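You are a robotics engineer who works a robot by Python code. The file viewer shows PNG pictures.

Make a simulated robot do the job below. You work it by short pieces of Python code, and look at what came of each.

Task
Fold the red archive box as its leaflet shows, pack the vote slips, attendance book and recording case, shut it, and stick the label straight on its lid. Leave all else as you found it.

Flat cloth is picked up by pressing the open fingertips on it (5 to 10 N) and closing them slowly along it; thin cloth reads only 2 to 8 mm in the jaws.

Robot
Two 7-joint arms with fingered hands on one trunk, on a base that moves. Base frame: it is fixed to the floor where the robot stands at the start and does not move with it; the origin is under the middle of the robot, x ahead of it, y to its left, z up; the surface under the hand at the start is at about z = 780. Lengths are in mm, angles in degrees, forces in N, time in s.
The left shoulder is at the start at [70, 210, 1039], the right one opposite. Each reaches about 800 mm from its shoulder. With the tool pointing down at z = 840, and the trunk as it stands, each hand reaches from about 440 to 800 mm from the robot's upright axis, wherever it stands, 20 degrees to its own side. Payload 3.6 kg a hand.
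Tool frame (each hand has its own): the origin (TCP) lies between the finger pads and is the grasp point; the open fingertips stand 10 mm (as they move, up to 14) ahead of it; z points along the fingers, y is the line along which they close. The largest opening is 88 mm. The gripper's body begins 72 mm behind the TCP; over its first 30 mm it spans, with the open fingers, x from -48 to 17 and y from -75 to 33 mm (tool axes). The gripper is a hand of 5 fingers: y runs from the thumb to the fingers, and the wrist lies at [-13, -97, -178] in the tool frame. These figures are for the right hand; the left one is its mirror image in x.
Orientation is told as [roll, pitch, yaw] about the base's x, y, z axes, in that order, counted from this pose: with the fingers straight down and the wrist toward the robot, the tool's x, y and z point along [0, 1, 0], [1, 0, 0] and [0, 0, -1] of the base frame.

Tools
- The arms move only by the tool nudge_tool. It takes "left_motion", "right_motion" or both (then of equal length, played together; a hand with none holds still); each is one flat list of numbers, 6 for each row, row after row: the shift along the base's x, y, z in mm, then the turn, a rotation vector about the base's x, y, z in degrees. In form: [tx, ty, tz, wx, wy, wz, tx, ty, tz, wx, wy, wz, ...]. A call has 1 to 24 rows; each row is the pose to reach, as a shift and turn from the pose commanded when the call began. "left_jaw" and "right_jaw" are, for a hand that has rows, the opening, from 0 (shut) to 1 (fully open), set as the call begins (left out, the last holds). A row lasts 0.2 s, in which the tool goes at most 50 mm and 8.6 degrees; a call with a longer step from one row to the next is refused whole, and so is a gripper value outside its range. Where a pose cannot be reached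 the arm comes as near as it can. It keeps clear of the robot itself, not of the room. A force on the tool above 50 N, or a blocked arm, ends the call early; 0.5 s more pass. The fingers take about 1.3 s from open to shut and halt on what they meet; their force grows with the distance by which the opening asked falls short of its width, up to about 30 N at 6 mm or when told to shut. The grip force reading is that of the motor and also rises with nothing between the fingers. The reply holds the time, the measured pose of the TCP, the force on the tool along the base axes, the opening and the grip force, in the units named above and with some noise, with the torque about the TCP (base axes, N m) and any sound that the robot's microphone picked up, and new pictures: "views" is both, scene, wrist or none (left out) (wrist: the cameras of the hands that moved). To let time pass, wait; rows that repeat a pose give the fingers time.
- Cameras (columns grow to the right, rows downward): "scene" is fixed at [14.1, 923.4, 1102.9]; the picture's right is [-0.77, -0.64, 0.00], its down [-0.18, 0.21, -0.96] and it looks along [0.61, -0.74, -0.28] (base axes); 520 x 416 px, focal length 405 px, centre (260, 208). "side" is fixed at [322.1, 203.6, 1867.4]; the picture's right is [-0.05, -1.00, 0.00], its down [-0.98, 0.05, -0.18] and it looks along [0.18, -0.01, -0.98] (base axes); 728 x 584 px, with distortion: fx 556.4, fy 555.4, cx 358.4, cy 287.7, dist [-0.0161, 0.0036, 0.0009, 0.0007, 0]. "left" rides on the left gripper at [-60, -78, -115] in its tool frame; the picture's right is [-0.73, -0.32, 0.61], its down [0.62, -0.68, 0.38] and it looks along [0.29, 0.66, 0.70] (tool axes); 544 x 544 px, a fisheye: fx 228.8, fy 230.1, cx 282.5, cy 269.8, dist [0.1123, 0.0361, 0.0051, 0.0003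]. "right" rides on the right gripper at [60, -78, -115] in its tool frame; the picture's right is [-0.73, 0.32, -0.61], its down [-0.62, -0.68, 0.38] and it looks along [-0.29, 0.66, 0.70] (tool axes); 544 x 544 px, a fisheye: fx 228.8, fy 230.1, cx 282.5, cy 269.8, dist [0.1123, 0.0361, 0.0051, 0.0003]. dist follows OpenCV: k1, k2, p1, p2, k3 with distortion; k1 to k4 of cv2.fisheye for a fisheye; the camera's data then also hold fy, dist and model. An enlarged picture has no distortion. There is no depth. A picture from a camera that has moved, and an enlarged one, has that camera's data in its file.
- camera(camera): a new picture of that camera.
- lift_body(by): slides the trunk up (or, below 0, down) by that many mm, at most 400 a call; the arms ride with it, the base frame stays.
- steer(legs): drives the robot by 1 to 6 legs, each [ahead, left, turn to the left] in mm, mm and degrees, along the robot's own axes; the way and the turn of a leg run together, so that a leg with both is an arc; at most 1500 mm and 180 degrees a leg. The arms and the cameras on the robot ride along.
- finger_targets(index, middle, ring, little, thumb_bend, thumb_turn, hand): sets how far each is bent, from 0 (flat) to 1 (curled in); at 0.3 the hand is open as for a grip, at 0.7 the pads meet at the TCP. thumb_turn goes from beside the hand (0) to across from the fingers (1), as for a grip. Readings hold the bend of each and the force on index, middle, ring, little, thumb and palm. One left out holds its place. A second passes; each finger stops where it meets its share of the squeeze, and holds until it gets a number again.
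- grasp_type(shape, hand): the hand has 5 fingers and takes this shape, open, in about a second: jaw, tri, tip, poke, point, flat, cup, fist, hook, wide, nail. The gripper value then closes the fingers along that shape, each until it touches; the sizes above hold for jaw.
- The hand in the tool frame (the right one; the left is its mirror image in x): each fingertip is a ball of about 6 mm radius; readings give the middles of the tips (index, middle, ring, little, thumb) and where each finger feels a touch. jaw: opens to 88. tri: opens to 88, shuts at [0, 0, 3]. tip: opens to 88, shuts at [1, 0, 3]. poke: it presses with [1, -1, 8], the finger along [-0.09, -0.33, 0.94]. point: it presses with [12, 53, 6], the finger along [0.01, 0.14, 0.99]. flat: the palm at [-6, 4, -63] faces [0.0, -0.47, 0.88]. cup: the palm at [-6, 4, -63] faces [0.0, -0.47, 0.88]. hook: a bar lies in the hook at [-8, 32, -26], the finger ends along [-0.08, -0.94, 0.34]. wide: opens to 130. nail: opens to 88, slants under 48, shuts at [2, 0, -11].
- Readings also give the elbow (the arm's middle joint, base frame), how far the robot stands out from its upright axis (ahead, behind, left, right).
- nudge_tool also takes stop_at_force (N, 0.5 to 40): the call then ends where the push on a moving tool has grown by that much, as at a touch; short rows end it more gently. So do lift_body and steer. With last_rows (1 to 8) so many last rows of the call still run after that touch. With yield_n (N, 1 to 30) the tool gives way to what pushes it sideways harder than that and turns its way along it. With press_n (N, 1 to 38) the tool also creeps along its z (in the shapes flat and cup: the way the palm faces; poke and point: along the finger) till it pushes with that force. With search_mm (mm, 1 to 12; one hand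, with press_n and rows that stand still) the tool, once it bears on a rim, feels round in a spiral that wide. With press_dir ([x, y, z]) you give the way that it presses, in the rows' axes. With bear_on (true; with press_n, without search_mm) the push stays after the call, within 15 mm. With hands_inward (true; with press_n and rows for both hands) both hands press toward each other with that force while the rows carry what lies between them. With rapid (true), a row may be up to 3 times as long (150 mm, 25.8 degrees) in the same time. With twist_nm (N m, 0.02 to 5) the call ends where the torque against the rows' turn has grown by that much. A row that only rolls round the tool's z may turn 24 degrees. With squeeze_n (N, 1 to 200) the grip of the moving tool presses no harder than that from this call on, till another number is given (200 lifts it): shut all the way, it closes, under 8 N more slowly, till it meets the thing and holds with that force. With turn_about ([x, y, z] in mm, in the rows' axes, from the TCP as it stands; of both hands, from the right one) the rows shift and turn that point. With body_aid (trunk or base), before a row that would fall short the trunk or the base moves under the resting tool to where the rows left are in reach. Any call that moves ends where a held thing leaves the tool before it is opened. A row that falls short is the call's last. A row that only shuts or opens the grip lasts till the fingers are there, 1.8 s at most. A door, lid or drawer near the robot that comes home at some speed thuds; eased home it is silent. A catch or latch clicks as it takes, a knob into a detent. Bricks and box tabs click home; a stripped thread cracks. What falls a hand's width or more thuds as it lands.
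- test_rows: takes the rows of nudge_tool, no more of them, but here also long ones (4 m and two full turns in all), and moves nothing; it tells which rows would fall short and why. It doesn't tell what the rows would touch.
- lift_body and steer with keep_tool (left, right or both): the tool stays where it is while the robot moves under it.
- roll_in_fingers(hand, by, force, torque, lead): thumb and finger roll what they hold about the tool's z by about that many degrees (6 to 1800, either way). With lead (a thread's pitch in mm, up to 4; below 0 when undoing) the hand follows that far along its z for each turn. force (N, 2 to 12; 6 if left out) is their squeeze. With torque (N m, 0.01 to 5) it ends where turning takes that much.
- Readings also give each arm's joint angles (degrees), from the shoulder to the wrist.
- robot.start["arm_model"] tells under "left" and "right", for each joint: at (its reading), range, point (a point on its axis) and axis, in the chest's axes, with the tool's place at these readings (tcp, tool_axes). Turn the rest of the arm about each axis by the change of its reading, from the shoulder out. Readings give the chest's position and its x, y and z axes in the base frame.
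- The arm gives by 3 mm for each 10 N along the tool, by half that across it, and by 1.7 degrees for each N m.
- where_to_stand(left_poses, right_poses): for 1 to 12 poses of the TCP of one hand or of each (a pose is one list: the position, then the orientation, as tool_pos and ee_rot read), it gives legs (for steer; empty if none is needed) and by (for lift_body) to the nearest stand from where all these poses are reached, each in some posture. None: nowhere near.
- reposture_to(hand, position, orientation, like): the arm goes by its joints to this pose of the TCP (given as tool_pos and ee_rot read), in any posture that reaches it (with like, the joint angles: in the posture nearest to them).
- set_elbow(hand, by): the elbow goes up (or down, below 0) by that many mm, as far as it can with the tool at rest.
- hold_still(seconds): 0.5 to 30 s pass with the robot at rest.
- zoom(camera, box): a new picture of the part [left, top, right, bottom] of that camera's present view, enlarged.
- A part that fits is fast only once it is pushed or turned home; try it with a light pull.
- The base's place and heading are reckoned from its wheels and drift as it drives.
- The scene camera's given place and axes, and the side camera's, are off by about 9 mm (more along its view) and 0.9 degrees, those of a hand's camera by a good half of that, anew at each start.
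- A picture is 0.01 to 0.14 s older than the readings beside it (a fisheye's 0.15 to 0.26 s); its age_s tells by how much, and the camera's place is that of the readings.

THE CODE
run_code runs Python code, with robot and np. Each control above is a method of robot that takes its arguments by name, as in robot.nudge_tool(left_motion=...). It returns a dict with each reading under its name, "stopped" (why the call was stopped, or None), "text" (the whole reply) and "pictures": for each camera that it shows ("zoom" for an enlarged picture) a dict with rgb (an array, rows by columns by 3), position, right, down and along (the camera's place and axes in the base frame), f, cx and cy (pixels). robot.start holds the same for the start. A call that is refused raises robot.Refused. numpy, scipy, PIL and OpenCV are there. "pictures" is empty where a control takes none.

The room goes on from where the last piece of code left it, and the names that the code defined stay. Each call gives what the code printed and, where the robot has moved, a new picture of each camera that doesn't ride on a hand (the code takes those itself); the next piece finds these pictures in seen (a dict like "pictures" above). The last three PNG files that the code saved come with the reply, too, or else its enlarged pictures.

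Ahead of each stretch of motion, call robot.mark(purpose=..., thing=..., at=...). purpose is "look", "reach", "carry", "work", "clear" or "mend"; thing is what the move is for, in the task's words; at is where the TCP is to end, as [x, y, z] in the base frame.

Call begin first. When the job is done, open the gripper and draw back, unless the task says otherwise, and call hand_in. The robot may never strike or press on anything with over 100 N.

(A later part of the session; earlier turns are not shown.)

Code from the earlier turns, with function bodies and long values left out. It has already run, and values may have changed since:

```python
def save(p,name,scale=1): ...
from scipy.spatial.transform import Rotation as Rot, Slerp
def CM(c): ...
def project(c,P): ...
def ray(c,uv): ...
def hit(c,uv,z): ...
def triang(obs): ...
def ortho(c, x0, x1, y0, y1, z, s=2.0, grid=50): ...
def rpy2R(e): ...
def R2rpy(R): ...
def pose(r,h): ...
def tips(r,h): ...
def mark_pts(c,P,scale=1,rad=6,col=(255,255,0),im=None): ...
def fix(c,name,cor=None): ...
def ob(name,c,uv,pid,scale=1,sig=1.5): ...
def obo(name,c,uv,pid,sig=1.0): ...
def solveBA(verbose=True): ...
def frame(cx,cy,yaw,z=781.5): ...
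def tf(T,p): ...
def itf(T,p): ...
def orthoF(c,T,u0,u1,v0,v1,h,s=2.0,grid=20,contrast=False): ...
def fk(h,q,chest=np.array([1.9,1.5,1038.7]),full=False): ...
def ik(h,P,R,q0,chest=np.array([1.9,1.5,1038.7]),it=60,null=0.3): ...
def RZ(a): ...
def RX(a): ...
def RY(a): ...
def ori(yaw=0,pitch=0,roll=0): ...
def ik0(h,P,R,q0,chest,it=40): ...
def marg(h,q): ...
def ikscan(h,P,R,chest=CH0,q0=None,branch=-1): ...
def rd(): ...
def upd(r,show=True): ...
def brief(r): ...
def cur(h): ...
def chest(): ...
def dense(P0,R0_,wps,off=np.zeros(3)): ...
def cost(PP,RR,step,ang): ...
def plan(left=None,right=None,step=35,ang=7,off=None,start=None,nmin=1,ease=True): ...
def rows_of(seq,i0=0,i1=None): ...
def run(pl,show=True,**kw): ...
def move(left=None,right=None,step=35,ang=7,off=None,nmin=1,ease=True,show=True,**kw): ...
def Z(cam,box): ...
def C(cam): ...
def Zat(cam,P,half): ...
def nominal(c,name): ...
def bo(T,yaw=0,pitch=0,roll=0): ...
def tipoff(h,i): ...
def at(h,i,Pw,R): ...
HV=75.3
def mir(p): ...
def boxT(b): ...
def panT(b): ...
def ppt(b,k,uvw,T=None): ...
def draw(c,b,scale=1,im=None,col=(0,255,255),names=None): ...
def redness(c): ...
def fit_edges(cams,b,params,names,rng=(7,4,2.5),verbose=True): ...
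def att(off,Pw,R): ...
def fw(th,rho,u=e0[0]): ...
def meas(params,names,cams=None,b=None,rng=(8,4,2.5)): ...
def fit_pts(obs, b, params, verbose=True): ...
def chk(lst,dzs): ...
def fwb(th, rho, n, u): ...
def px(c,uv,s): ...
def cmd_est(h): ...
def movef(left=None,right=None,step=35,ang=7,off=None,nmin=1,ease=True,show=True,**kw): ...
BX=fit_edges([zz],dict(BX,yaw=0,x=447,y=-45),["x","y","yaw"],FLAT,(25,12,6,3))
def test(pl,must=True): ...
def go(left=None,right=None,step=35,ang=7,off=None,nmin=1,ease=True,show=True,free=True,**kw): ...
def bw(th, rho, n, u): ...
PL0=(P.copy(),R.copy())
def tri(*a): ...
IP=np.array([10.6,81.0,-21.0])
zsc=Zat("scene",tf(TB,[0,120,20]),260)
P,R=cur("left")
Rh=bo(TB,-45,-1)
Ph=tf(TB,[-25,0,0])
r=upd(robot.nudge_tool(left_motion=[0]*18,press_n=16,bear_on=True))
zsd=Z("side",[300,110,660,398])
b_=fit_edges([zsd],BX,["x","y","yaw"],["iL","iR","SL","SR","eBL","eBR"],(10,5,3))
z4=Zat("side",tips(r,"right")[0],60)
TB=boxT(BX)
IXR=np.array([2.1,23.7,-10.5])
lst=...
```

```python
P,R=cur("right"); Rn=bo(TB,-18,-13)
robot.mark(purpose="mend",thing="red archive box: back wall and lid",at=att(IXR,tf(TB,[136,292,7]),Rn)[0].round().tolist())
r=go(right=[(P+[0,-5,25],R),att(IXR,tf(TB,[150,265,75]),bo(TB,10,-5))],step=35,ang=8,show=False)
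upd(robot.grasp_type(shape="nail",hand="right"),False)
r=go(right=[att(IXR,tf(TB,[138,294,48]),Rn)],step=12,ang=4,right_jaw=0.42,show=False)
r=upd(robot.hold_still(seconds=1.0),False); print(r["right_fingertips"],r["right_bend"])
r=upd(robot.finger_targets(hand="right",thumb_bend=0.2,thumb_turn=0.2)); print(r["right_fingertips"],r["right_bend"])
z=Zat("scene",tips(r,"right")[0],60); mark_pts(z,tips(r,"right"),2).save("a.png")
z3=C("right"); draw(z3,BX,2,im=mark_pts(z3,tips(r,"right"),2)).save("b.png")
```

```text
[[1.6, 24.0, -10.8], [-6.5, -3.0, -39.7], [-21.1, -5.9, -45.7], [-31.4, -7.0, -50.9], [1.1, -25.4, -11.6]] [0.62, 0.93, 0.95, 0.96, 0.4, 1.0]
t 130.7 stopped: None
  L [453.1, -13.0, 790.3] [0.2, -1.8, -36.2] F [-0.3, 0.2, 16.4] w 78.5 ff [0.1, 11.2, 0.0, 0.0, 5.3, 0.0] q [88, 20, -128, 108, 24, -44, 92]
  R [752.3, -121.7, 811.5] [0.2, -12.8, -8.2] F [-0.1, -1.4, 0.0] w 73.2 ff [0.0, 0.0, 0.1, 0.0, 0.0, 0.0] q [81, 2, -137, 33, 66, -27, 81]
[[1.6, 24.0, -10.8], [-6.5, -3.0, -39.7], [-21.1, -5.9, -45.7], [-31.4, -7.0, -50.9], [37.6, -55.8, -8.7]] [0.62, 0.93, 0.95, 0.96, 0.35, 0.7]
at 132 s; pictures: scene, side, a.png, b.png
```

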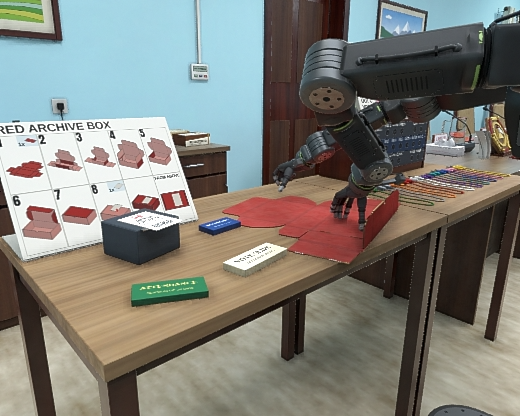

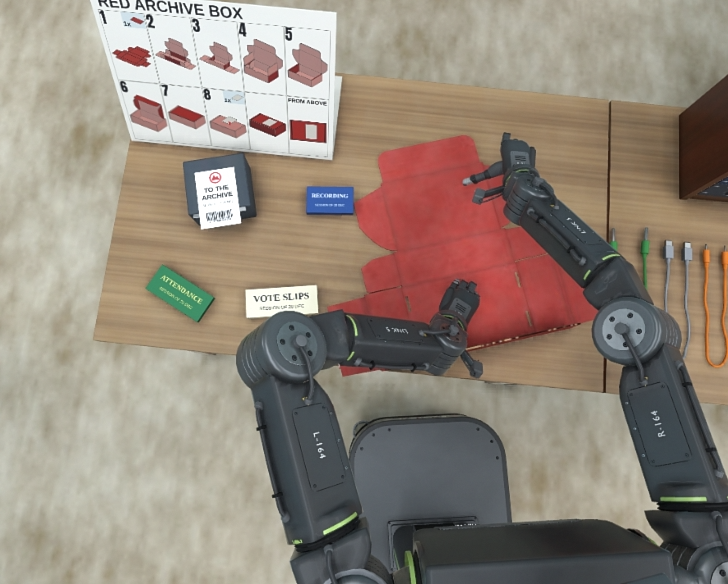

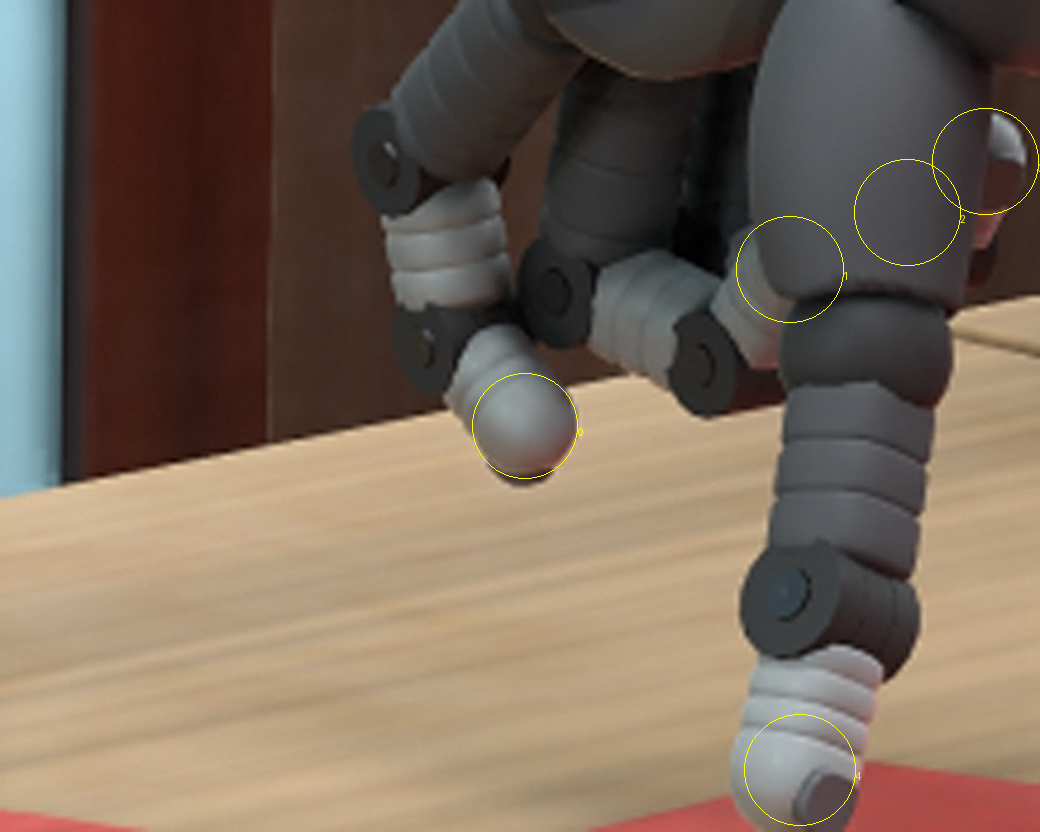

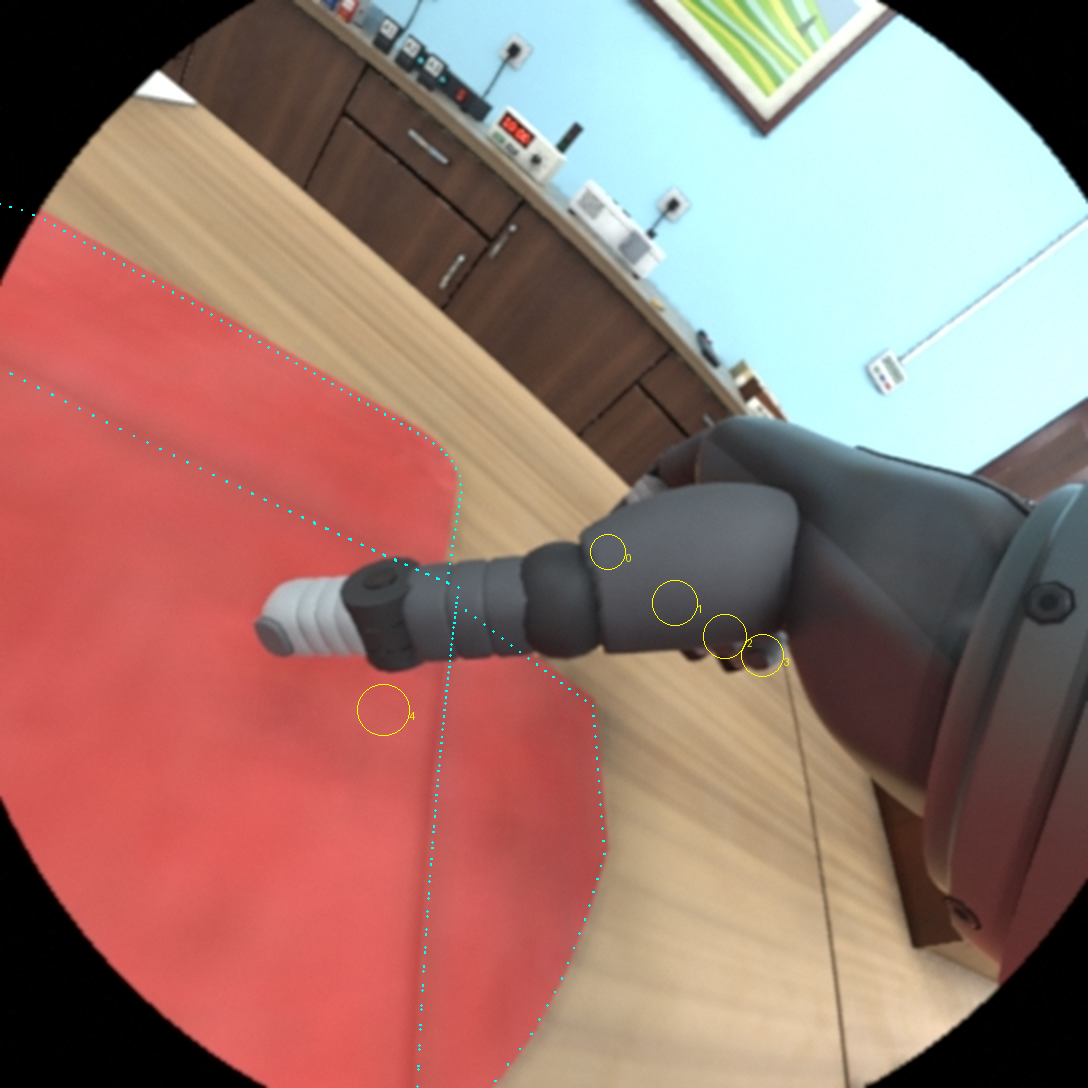

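```python
r=upd(robot.finger_targets(hand="right",index=0.78),False); print(r["right_fingertips"],r["right_bend"])
r=upd(robot.hold_still(seconds=0.7)); print(r["right_fingertips"],r["right_bend"])
z=Zat("scene",tips(r,"right")[0]+[0,0,10],60); mark_pts(z,tips(r,"right"),2).save("a.png")
z3=Z("right",[230,220,430,420]); mark_pts(z3,tips(r,"right"),2).save("b.png")
z2=Zat("left",tips(r,"right")[0],90); mark_pts(z2,tips(r,"right"),2).save("c.png")
```

```text
[[3.5, -5.4, -8.2], [-6.5, -3.0, -39.7], [-21.1, -5.9, -45.7], [-31.1, -6.4, -51.6], [84.0, -41.2, -48.7]] [0.77, 0.93, 0.95, 0.96, 0.22, 0.2]
t 135.7 stopped: None
  L [453.3, -13.2, 790.4] [0.2, -1.8, -36.3] F [1.2, 0.2, 16.4] w 78.5 ff [0.0, 11.3, 0.0, 0.0, 5.3, 0.1] q [88, 20, -128, 108, 24, -44, 92]
  R [752.4, -121.7, 811.5] [0.2, -12.8, -8.2] F [-0.3, -0.1, 0.3] w 80.1 ff [0.0, 0.1, 0.0, 0.0, 0.1, 0.0] q [81, 2, -137, 33, 66, -27, 81]
[[4.2, -7.4, -7.7], [-6.5, -3.0, -39.7], [-21.1, -5.9, -45.7], [-31.1, -6.4, -51.6], [84.0, -41.2, -48.7]] [0.78, 0.93, 0.95, 0.96, 0.22, 0.2]
at 137 s; pictures: scene, side, a.png, b.png, c.png
```

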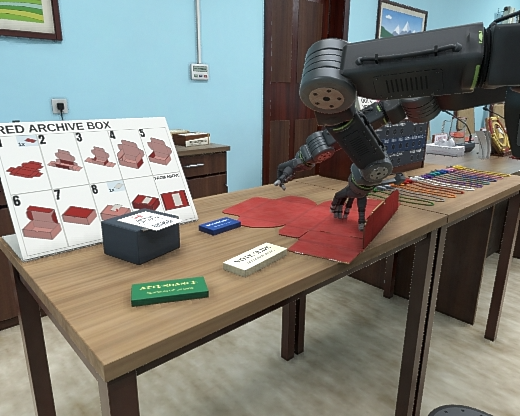

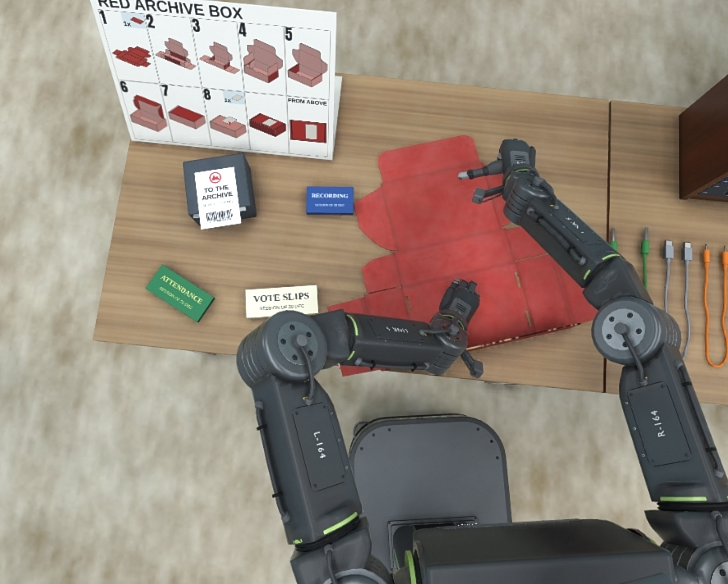

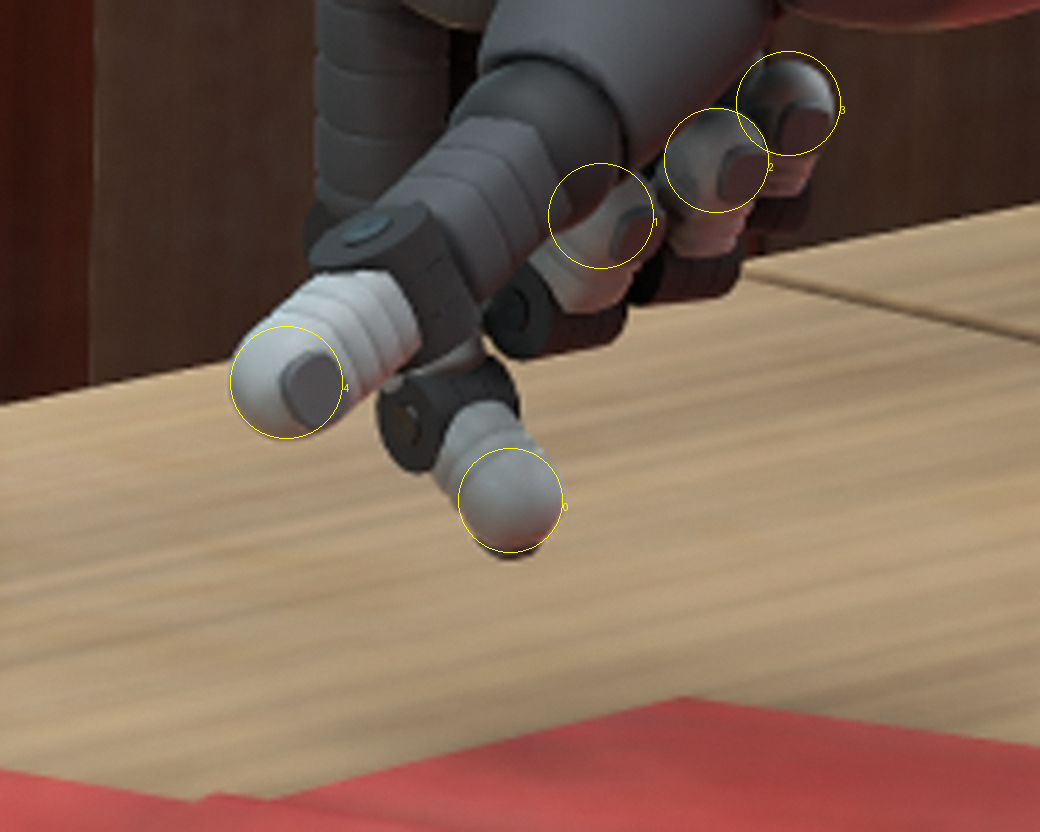

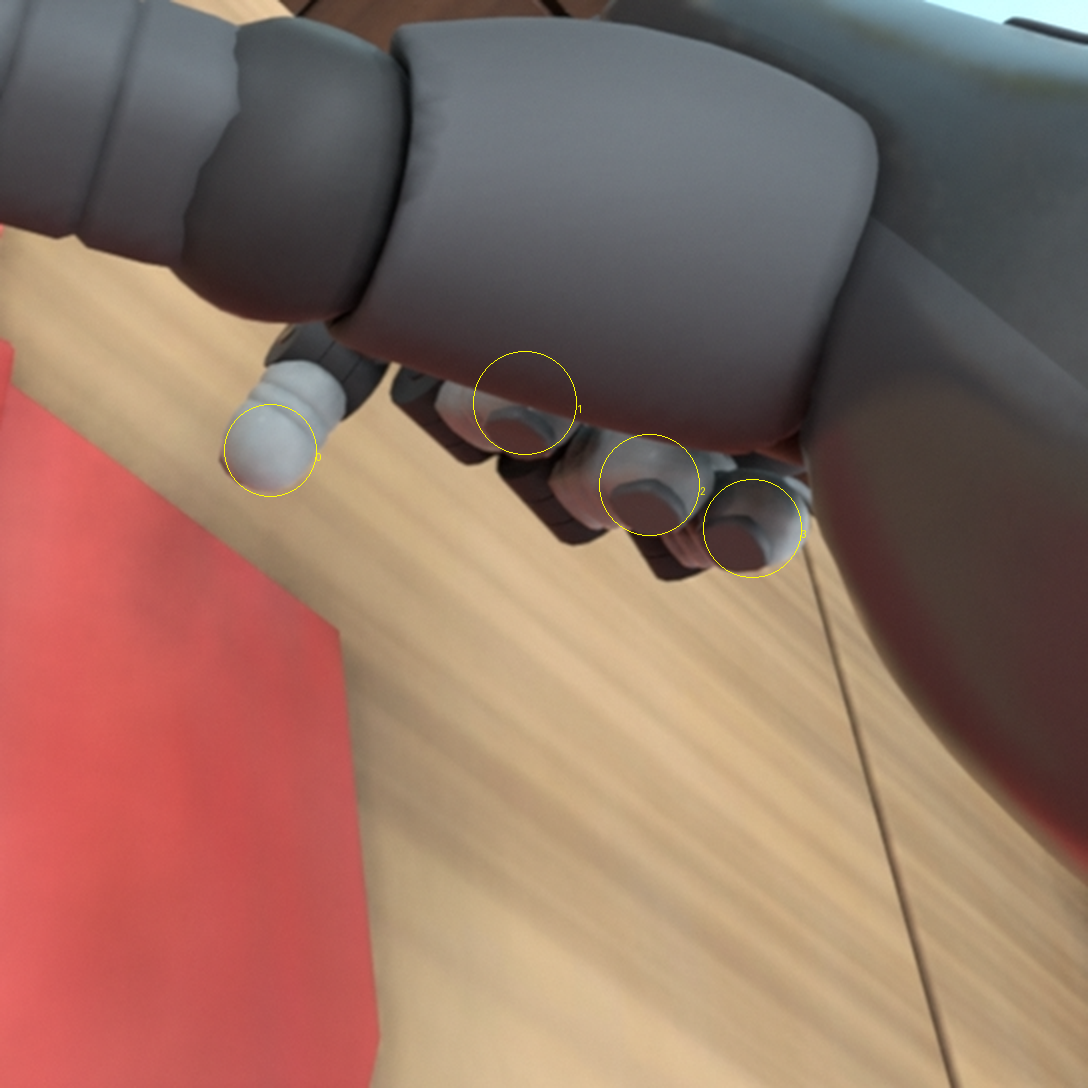

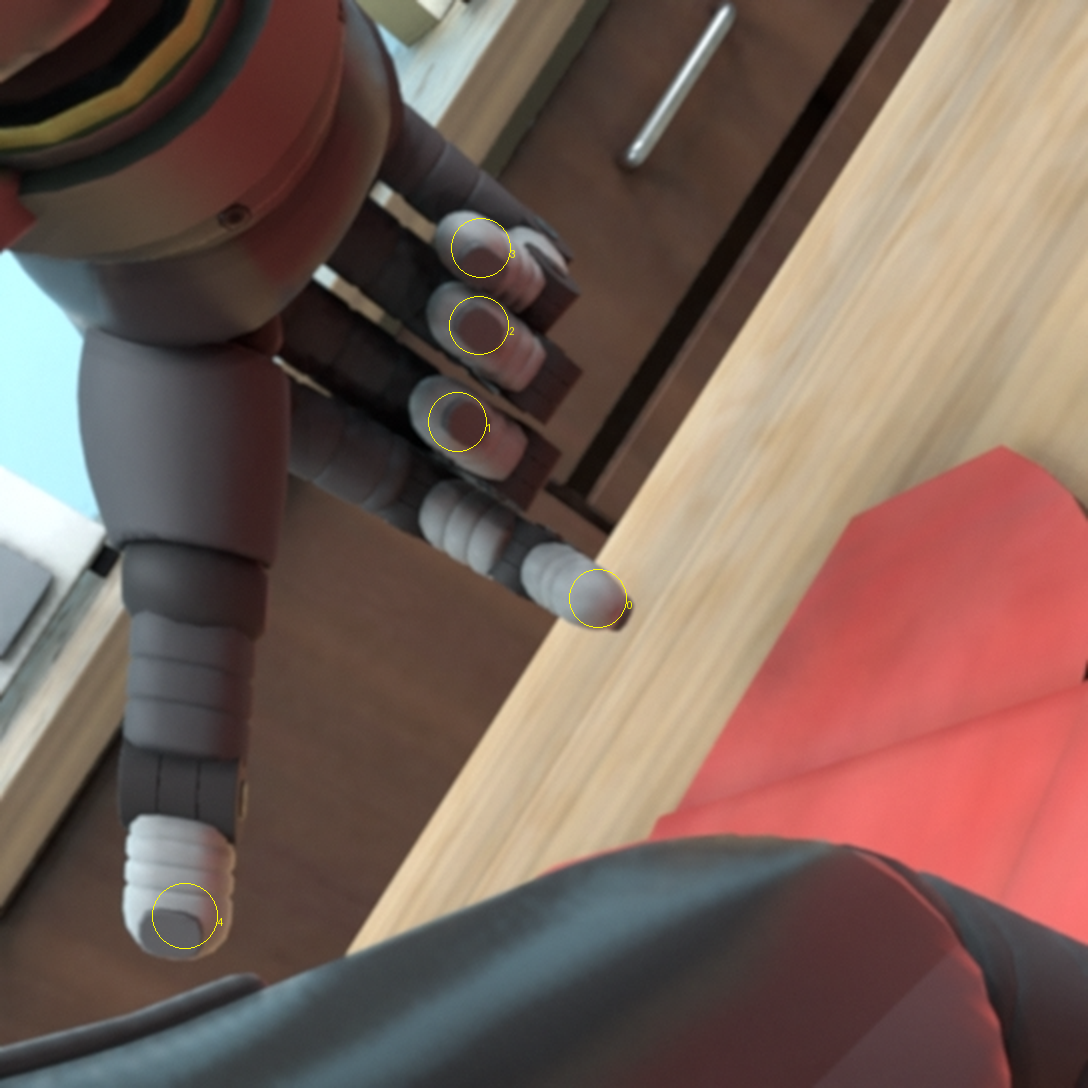

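```python
P,R=cur("right")
tp=tri((z,(510,500),2),(z3,(270,450),2),(z2,(598,598),2)); dip=tri((z,(447,413),2),(z3,(325,358),2),(z2,(522,556),2))
dm=tri((z,(555,312),2),(z3,(440,412),2),(z2,(535,470),2))
for n,p in (("tip",tp),("dip",dip),("mid dip",dm)): print(n,(p-P)@R,p)
d=(tp-dip)@R; print(d,np.linalg.norm(d),np.degrees(np.arctan2(-d[1],d[2])))
```

```text
tip [ 4.2 -7.3 -7.7] [ 744.3 -116.3  817.4]
dip [  5.3   4.1 -15.4] [ 753.7 -116.6  827.5]
mid dip [ -8.4   2.3 -24.2] [ 748.1 -129.6  835.6]
[ -1.1 -11.4   7.7] 13.81650635822536 55.76043506177927
at 137 s; pictures: none, as the robot has not moved
```

```python
TH4R=np.array([0.8,-25.2,-11.8])
Ec=np.array([155,184.5]); nE=np.array([0.832,-0.555]); Rn=bo(TB,54,1)
def epos(d,h): return tf(TB,np.r_[Ec+nE*d,h])
robot.mark(purpose="reach",thing="red archive box: lid's right flap",at=att(TH4R,epos(6,7),Rn)[0].round().tolist())
upd(robot.lift_body(by=-80,keep_tool="both"))
r=go(right=[att(TH4R,tf(TB,[160,205,55]),bo(TB,25,-5)),att(TH4R,epos(16,38),Rn)],step=16,ang=6,right_jaw=0.42,show=False)
r=upd(robot.hold_still(seconds=0.8),False); print(r["right_fingertips"],r["right_bend"])
r=upd(robot.finger_targets(hand="right",index=0.92)); print(r["right_fingertips"],r["right_bend"])
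z3=Z("right",[150,230,390,470]); b_=fit_edges([z3],BX,["x","y"],["dR","eBR"],(5,3)); draw(z3,BX,2,im=mark_pts(z3,tips(r,"right"),2)).save("b.png")
```

```text
t 139.6 stopped: None
  L [453.3, -13.0, 790.5] [0.3, -1.7, -36.3] F [0.4, -0.3, 15.2] w 78.3 ff [0.1, 9.7, 0.0, 0.0, 6.0, 0.1] q [101, 21, -126, 117, 36, -45, 89]
  R [752.1, -121.5, 811.7] [0.2, -12.8, -8.2] F [0.0, 0.2, 0.1] w 80.1 ff [0.0, 0.0, 0.1, 0.0, 0.0, 0.0] q [94, 8, -134, 50, 65, -34, 83]
[[0.6, 25.4, -11.0], [-6.5, -3.0, -39.7], [-21.1, -5.9, -45.7], [-31.1, -6.4, -51.6], [0.9, -24.9, -11.9]] [0.61, 0.93, 0.95, 0.96, 0.41, 1.0]
t 145.5 stopped: None
  L [452.9, -14.2, 790.4] [0.3, -1.7, -36.3] F [1.3, -0.1, 15.1] w 78.2 ff [0.1, 9.9, 0.1, 0.0, 5.5, 0.0] q [101, 21, -126, 117, 36, -45, 89]
  R [670.5, -150.5, 805.3] [0.2, 1.0, 63.7] F [-0.4, -0.1, -0.2] w 12.2 ff [0.0, 0.1, 0.1, 0.1, 0.1, 0.0] q [80, 24, -90, 42, 117, -57, -56]
[[3.5, -10.8, -33.3], [-6.5, -3.0, -39.7], [-21.1, -5.9, -45.7], [-31.1, -6.4, -51.6], [0.9, -24.9, -11.9]] [0.91, 0.93, 0.95, 0.96, 0.41, 1.0]
fit n=32 med=0.24 {'x': 458.5, 'y': -34.7}
at 146 s; pictures: scene, side, b.png
```

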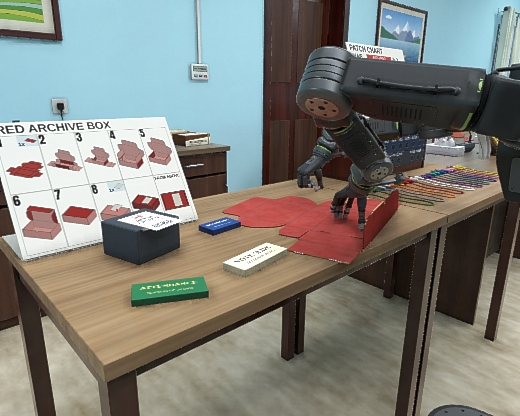

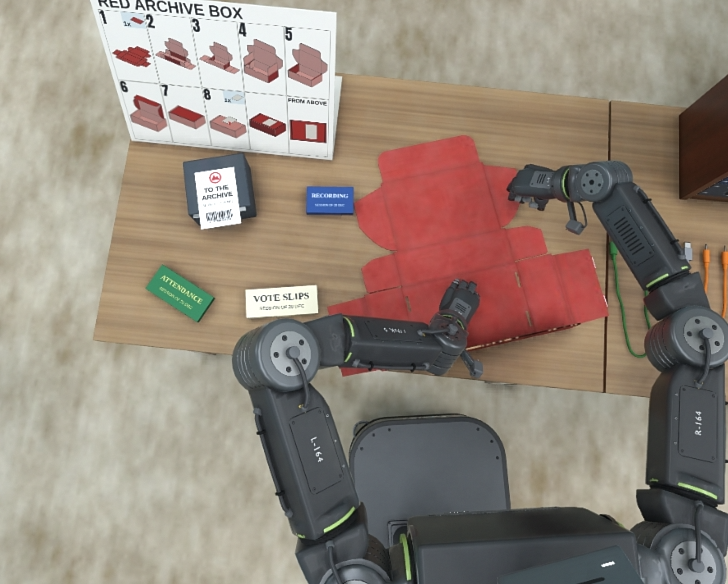

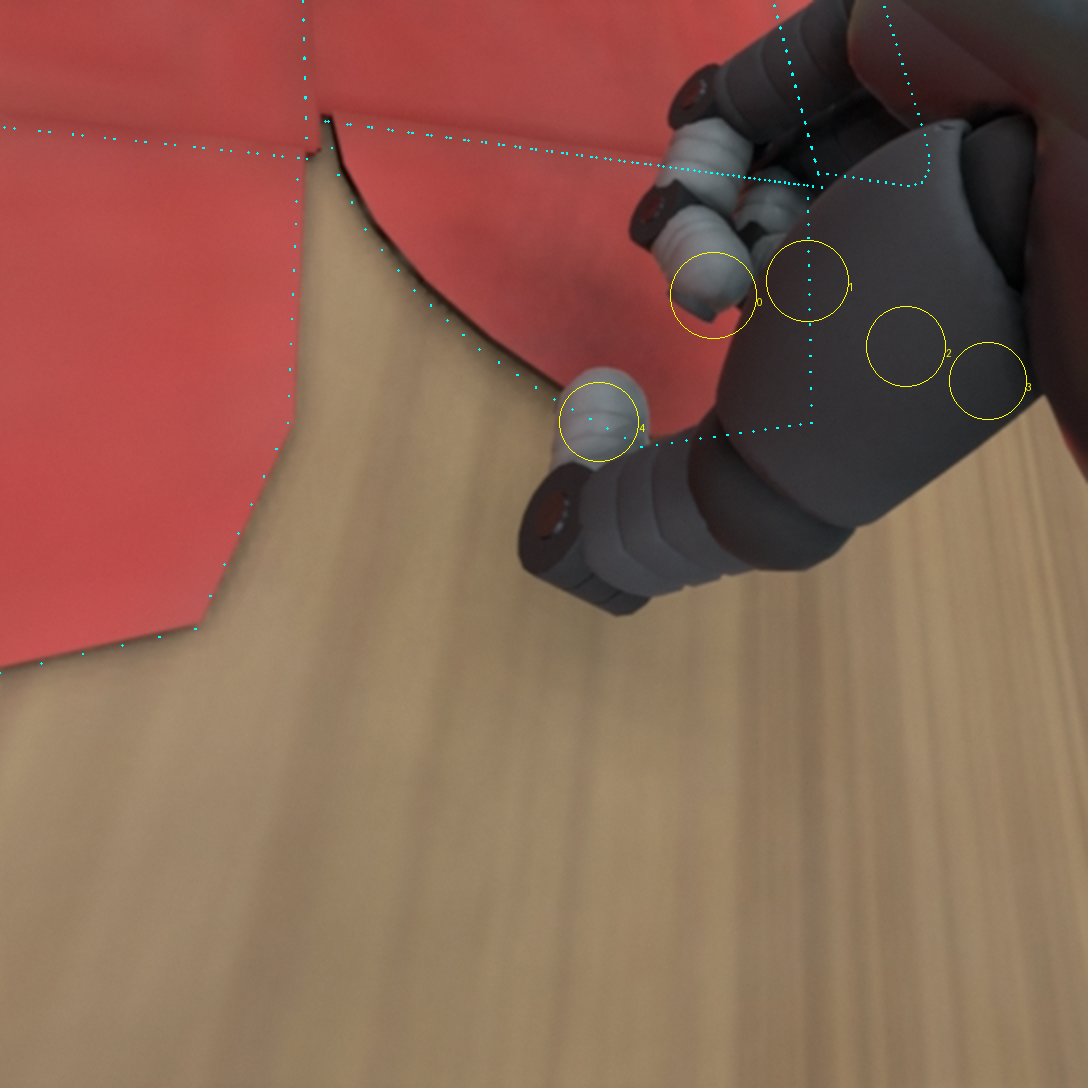

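```python
TB=boxT(b_); Rn=bo(TB,54,0); o={"right":TH4R}
go(right=[att(TH4R,epos(14,7.6),Rn)],step=14,show=False)
r=upd(robot.nudge_tool(right_motion=[0]*12,press_n=1.5),False); print(itf(TB,tips(r,"right")[4]),r.get("right_touch"),r["right_ft_force"])
P,R=cur("right"); t0=itf(TB,P+R@TH4R); d0=(t0[:2]-Ec)@nE; nW=TB[:3,:2]@nE
r=go(right=[(P-nW*(d0-3.0),R)],step=3,free=False,ease=False)
t1=itf(TB,tips(r,"right")[4]); print(t1,(t1[:2]-Ec)@nE,r.get("right_touch"),r["right_fingertips"][4])
z3=Z("right",[190,290,290,390]); save(z3,"b.png",2)
```

```text
[168.2 177.4   6.6] [None, None, None, None, [-2.2, -22.1, -5.0]] [0.1, -0.1, 0.0]
t 151.8 stopped: None
  L [452.3, -13.4, 790.5] [0.3, -1.7, -36.3] F [1.6, 0.9, 14.8] w 76.8 ff [0.1, 8.5, 0.0, 0.1, 6.9, 0.0] q [101, 21, -126, 117, 36, -45, 89]
  R [678.0, -138.3, 775.5] [-0.2, -0.2, 63.7] F [-2.0, -3.3, 2.8] w 13.2 ff [0.1, 0.0, 0.0, 0.0, 5.1, 0.0] q [76, 18, -87, 32, 117, -56, -62]
  > right joints allow a turn about the tool's z of: [30.0, 0.0]
[159.3 183.1   7.6] 4.313573168644471 [None, None, None, None, [-0.8, -21.9, -5.8]] [0.9, -25.7, -12.2]
at 152 s; pictures: scene, side, b.png
```

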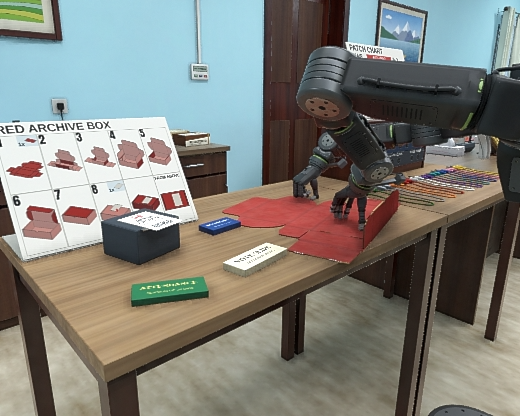

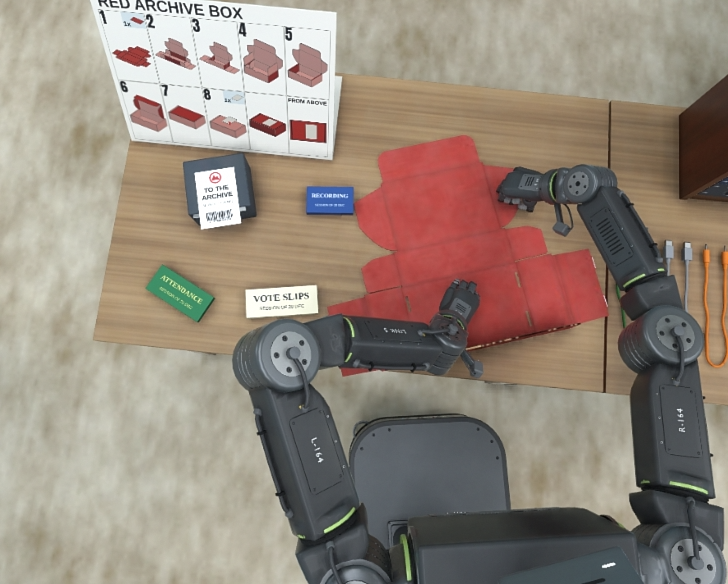

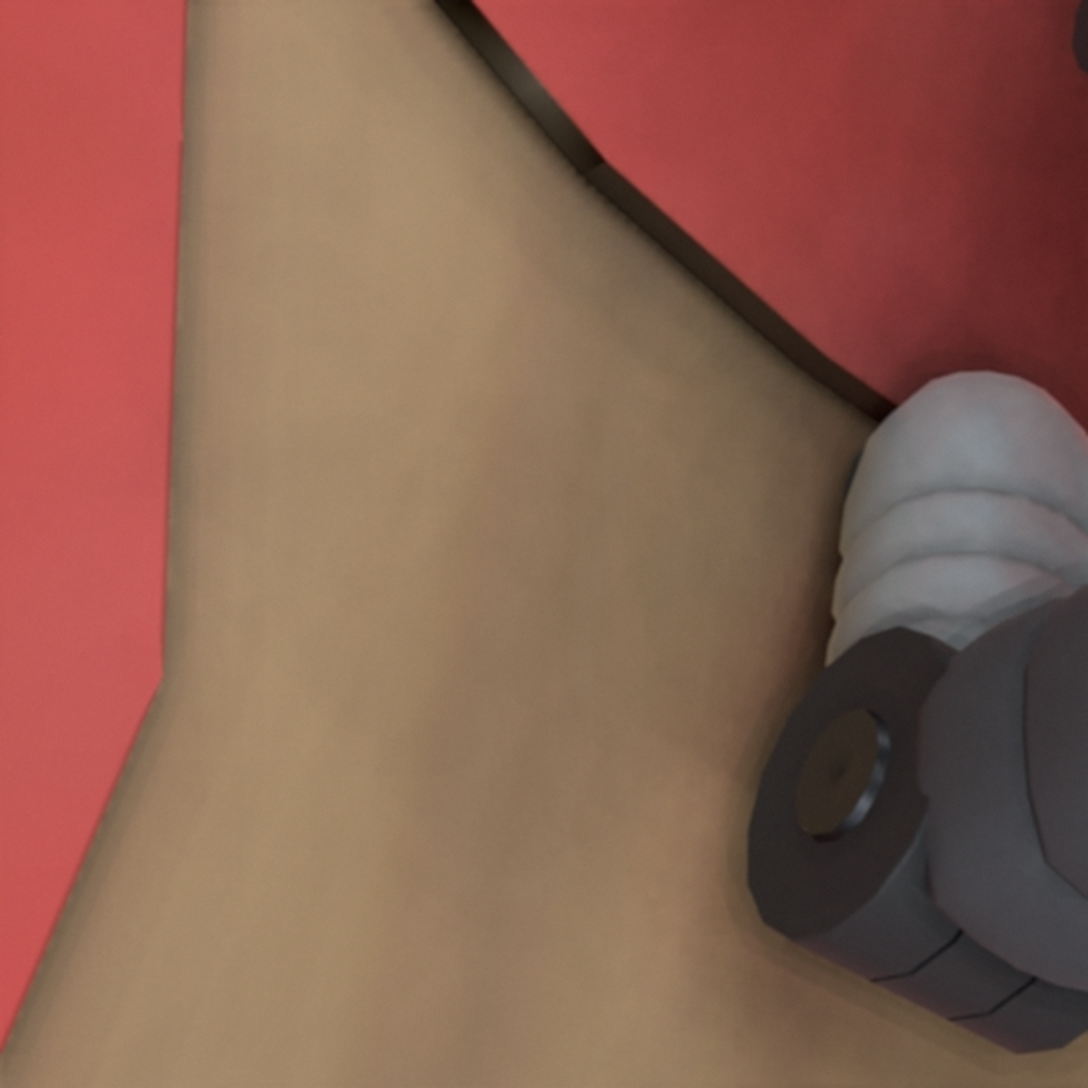

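```python
def rotB(th):
    R=Rot.from_rotvec(TB[:3,0]*np.radians(th)).as_matrix(); h=tf(TB,[0,HV,1.5]); M=np.eye(4); M[:3,:3]=R; M[:3,3]=h-R@h; return M
P,R=cur("right"); NER=np.array([0,-22.0,-5.5]); E0=P+R@NER
w=[att(NER,tf(rotB(t),E0),rotB(t)[:3,:3]@bo(TB,54,p)) for t,p in ((1.3,-3),(3.6,-7),(6.5,-9),(10,-9))]
robot.mark(purpose="work",thing="red archive box: back wall and lid",at=w[-1][0].round().tolist())
r=go(right=w,step=2.6,ang=2.5,ease=False,free=False,off={"right":NER},press_n=4.5,press_dir=(-nW).tolist())
print(itf(TB,tips(r,"right")[4]),r.get("right_touch"),r["right_fingertips"][4])
z3=Z("right",[150,250,330,430]); save(z3,"b.png",2)
zsc=Zat("scene",tf(TB,[0,200,20]),220); save(zsc,"a.png",2)
```

```text
t 154.9 stopped: None
  L [452.5, -12.9, 790.6] [0.3, -1.7, -36.2] F [-0.8, 2.6, 15.2] w 76.9 ff [0.0, 10.0, 0.0, 0.0, 5.6, 0.0] q [101, 21, -126, 117, 36, -45, 89]
  R [679.7, -131.7, 799.2] [-8.4, -14.8, 65.3] F [-1.1, 0.2, -0.4] w 13.2 ff [0.0, 0.0, 0.0, 0.1, 0.1, 0.0] q [71, 31, -80, 55, 118, -41, -65]
  > right joints allow a turn about the tool's z of: [20.0, -20.0]
[153.4 184.5  24.3] None [0.9, -24.6, -12.0]
at 156 s; pictures: scene, side, b.png, a.png
```

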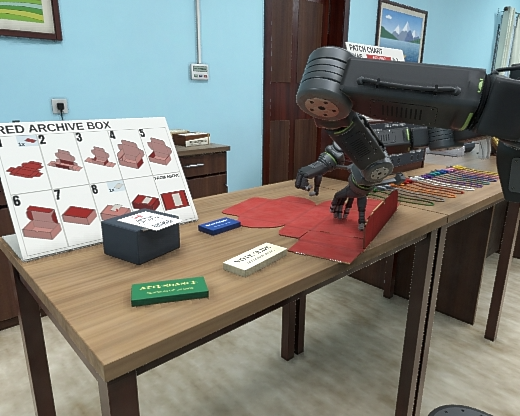

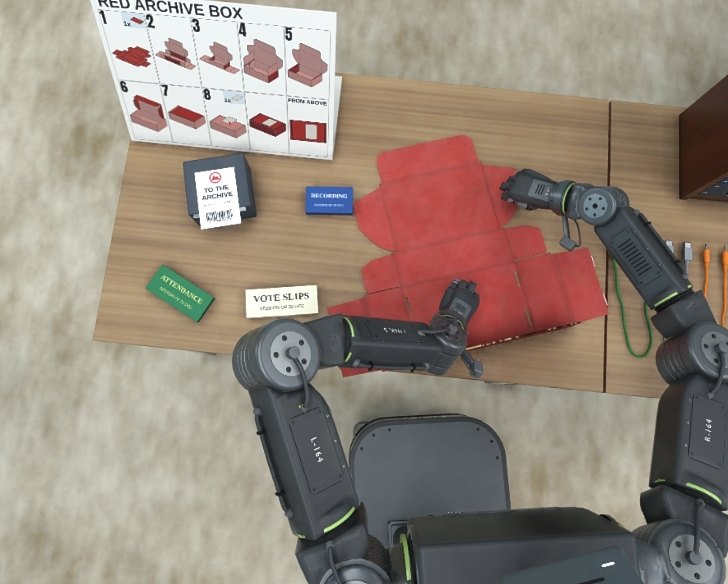

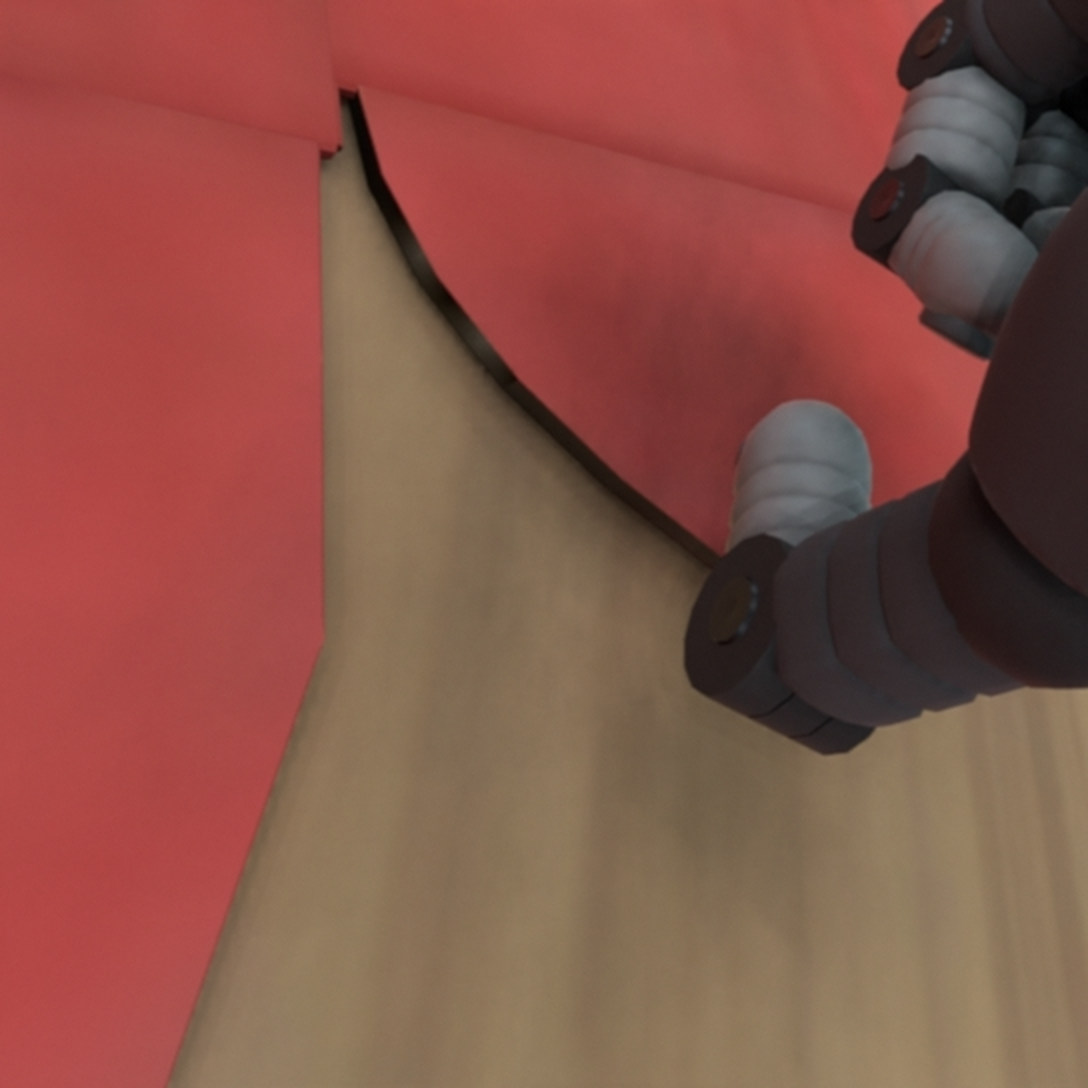

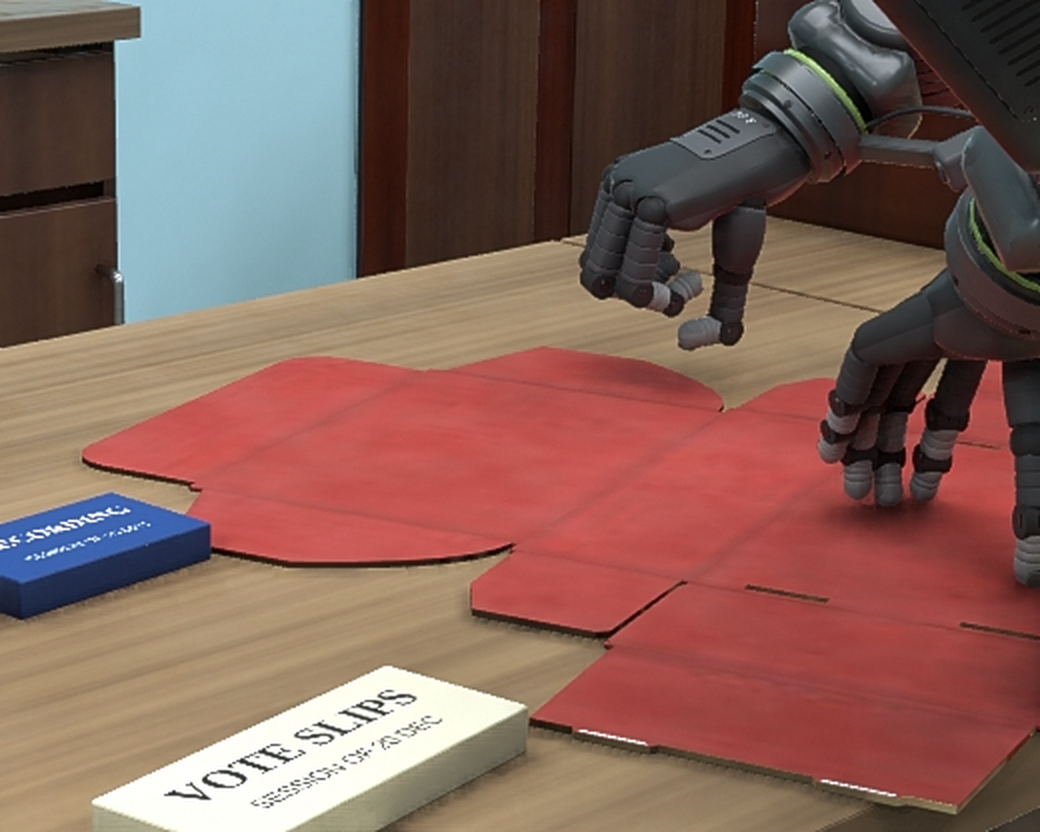

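```python
zsd=Z("side",[300,110,660,398]); b1=fit_edges([zsd],BX,["x","y","yaw"],["iL","iR","SL","SR","eBL","eBR","tuck","dL"],(5,3))
z3=Z("right",[120,230,360,470]); b2=fit_edges([z3],b1,["x","y"],["eBR"],(5,3)); b3=fit_edges([z3],b2,["dR"],["dR"],(5,3)); draw(z3,b3,2).save("b.png")
z5=Zat("scene",ppt(b1,"dR",[150,220,3]),80); b4=fit_edges([z5],b1,["dR"],["dR"],(5,3)); draw(z5,b1,2).save("a.png")
z6=Z("right",[200,300,280,380]); save(z6,"c.png",2)
```

```text
fit n=254 med=1.49 {'x': 458.5, 'y': -35.8, 'yaw': 10.3}
fit n=17 med=0.18 {'x': 459.1, 'y': -35.6}
fit n=14 med=0.13 {'dR': 3.3}
fit n=39 med=0.22 {'dR': 1.4}
at 161 s; pictures: b.png, a.png, c.png
```

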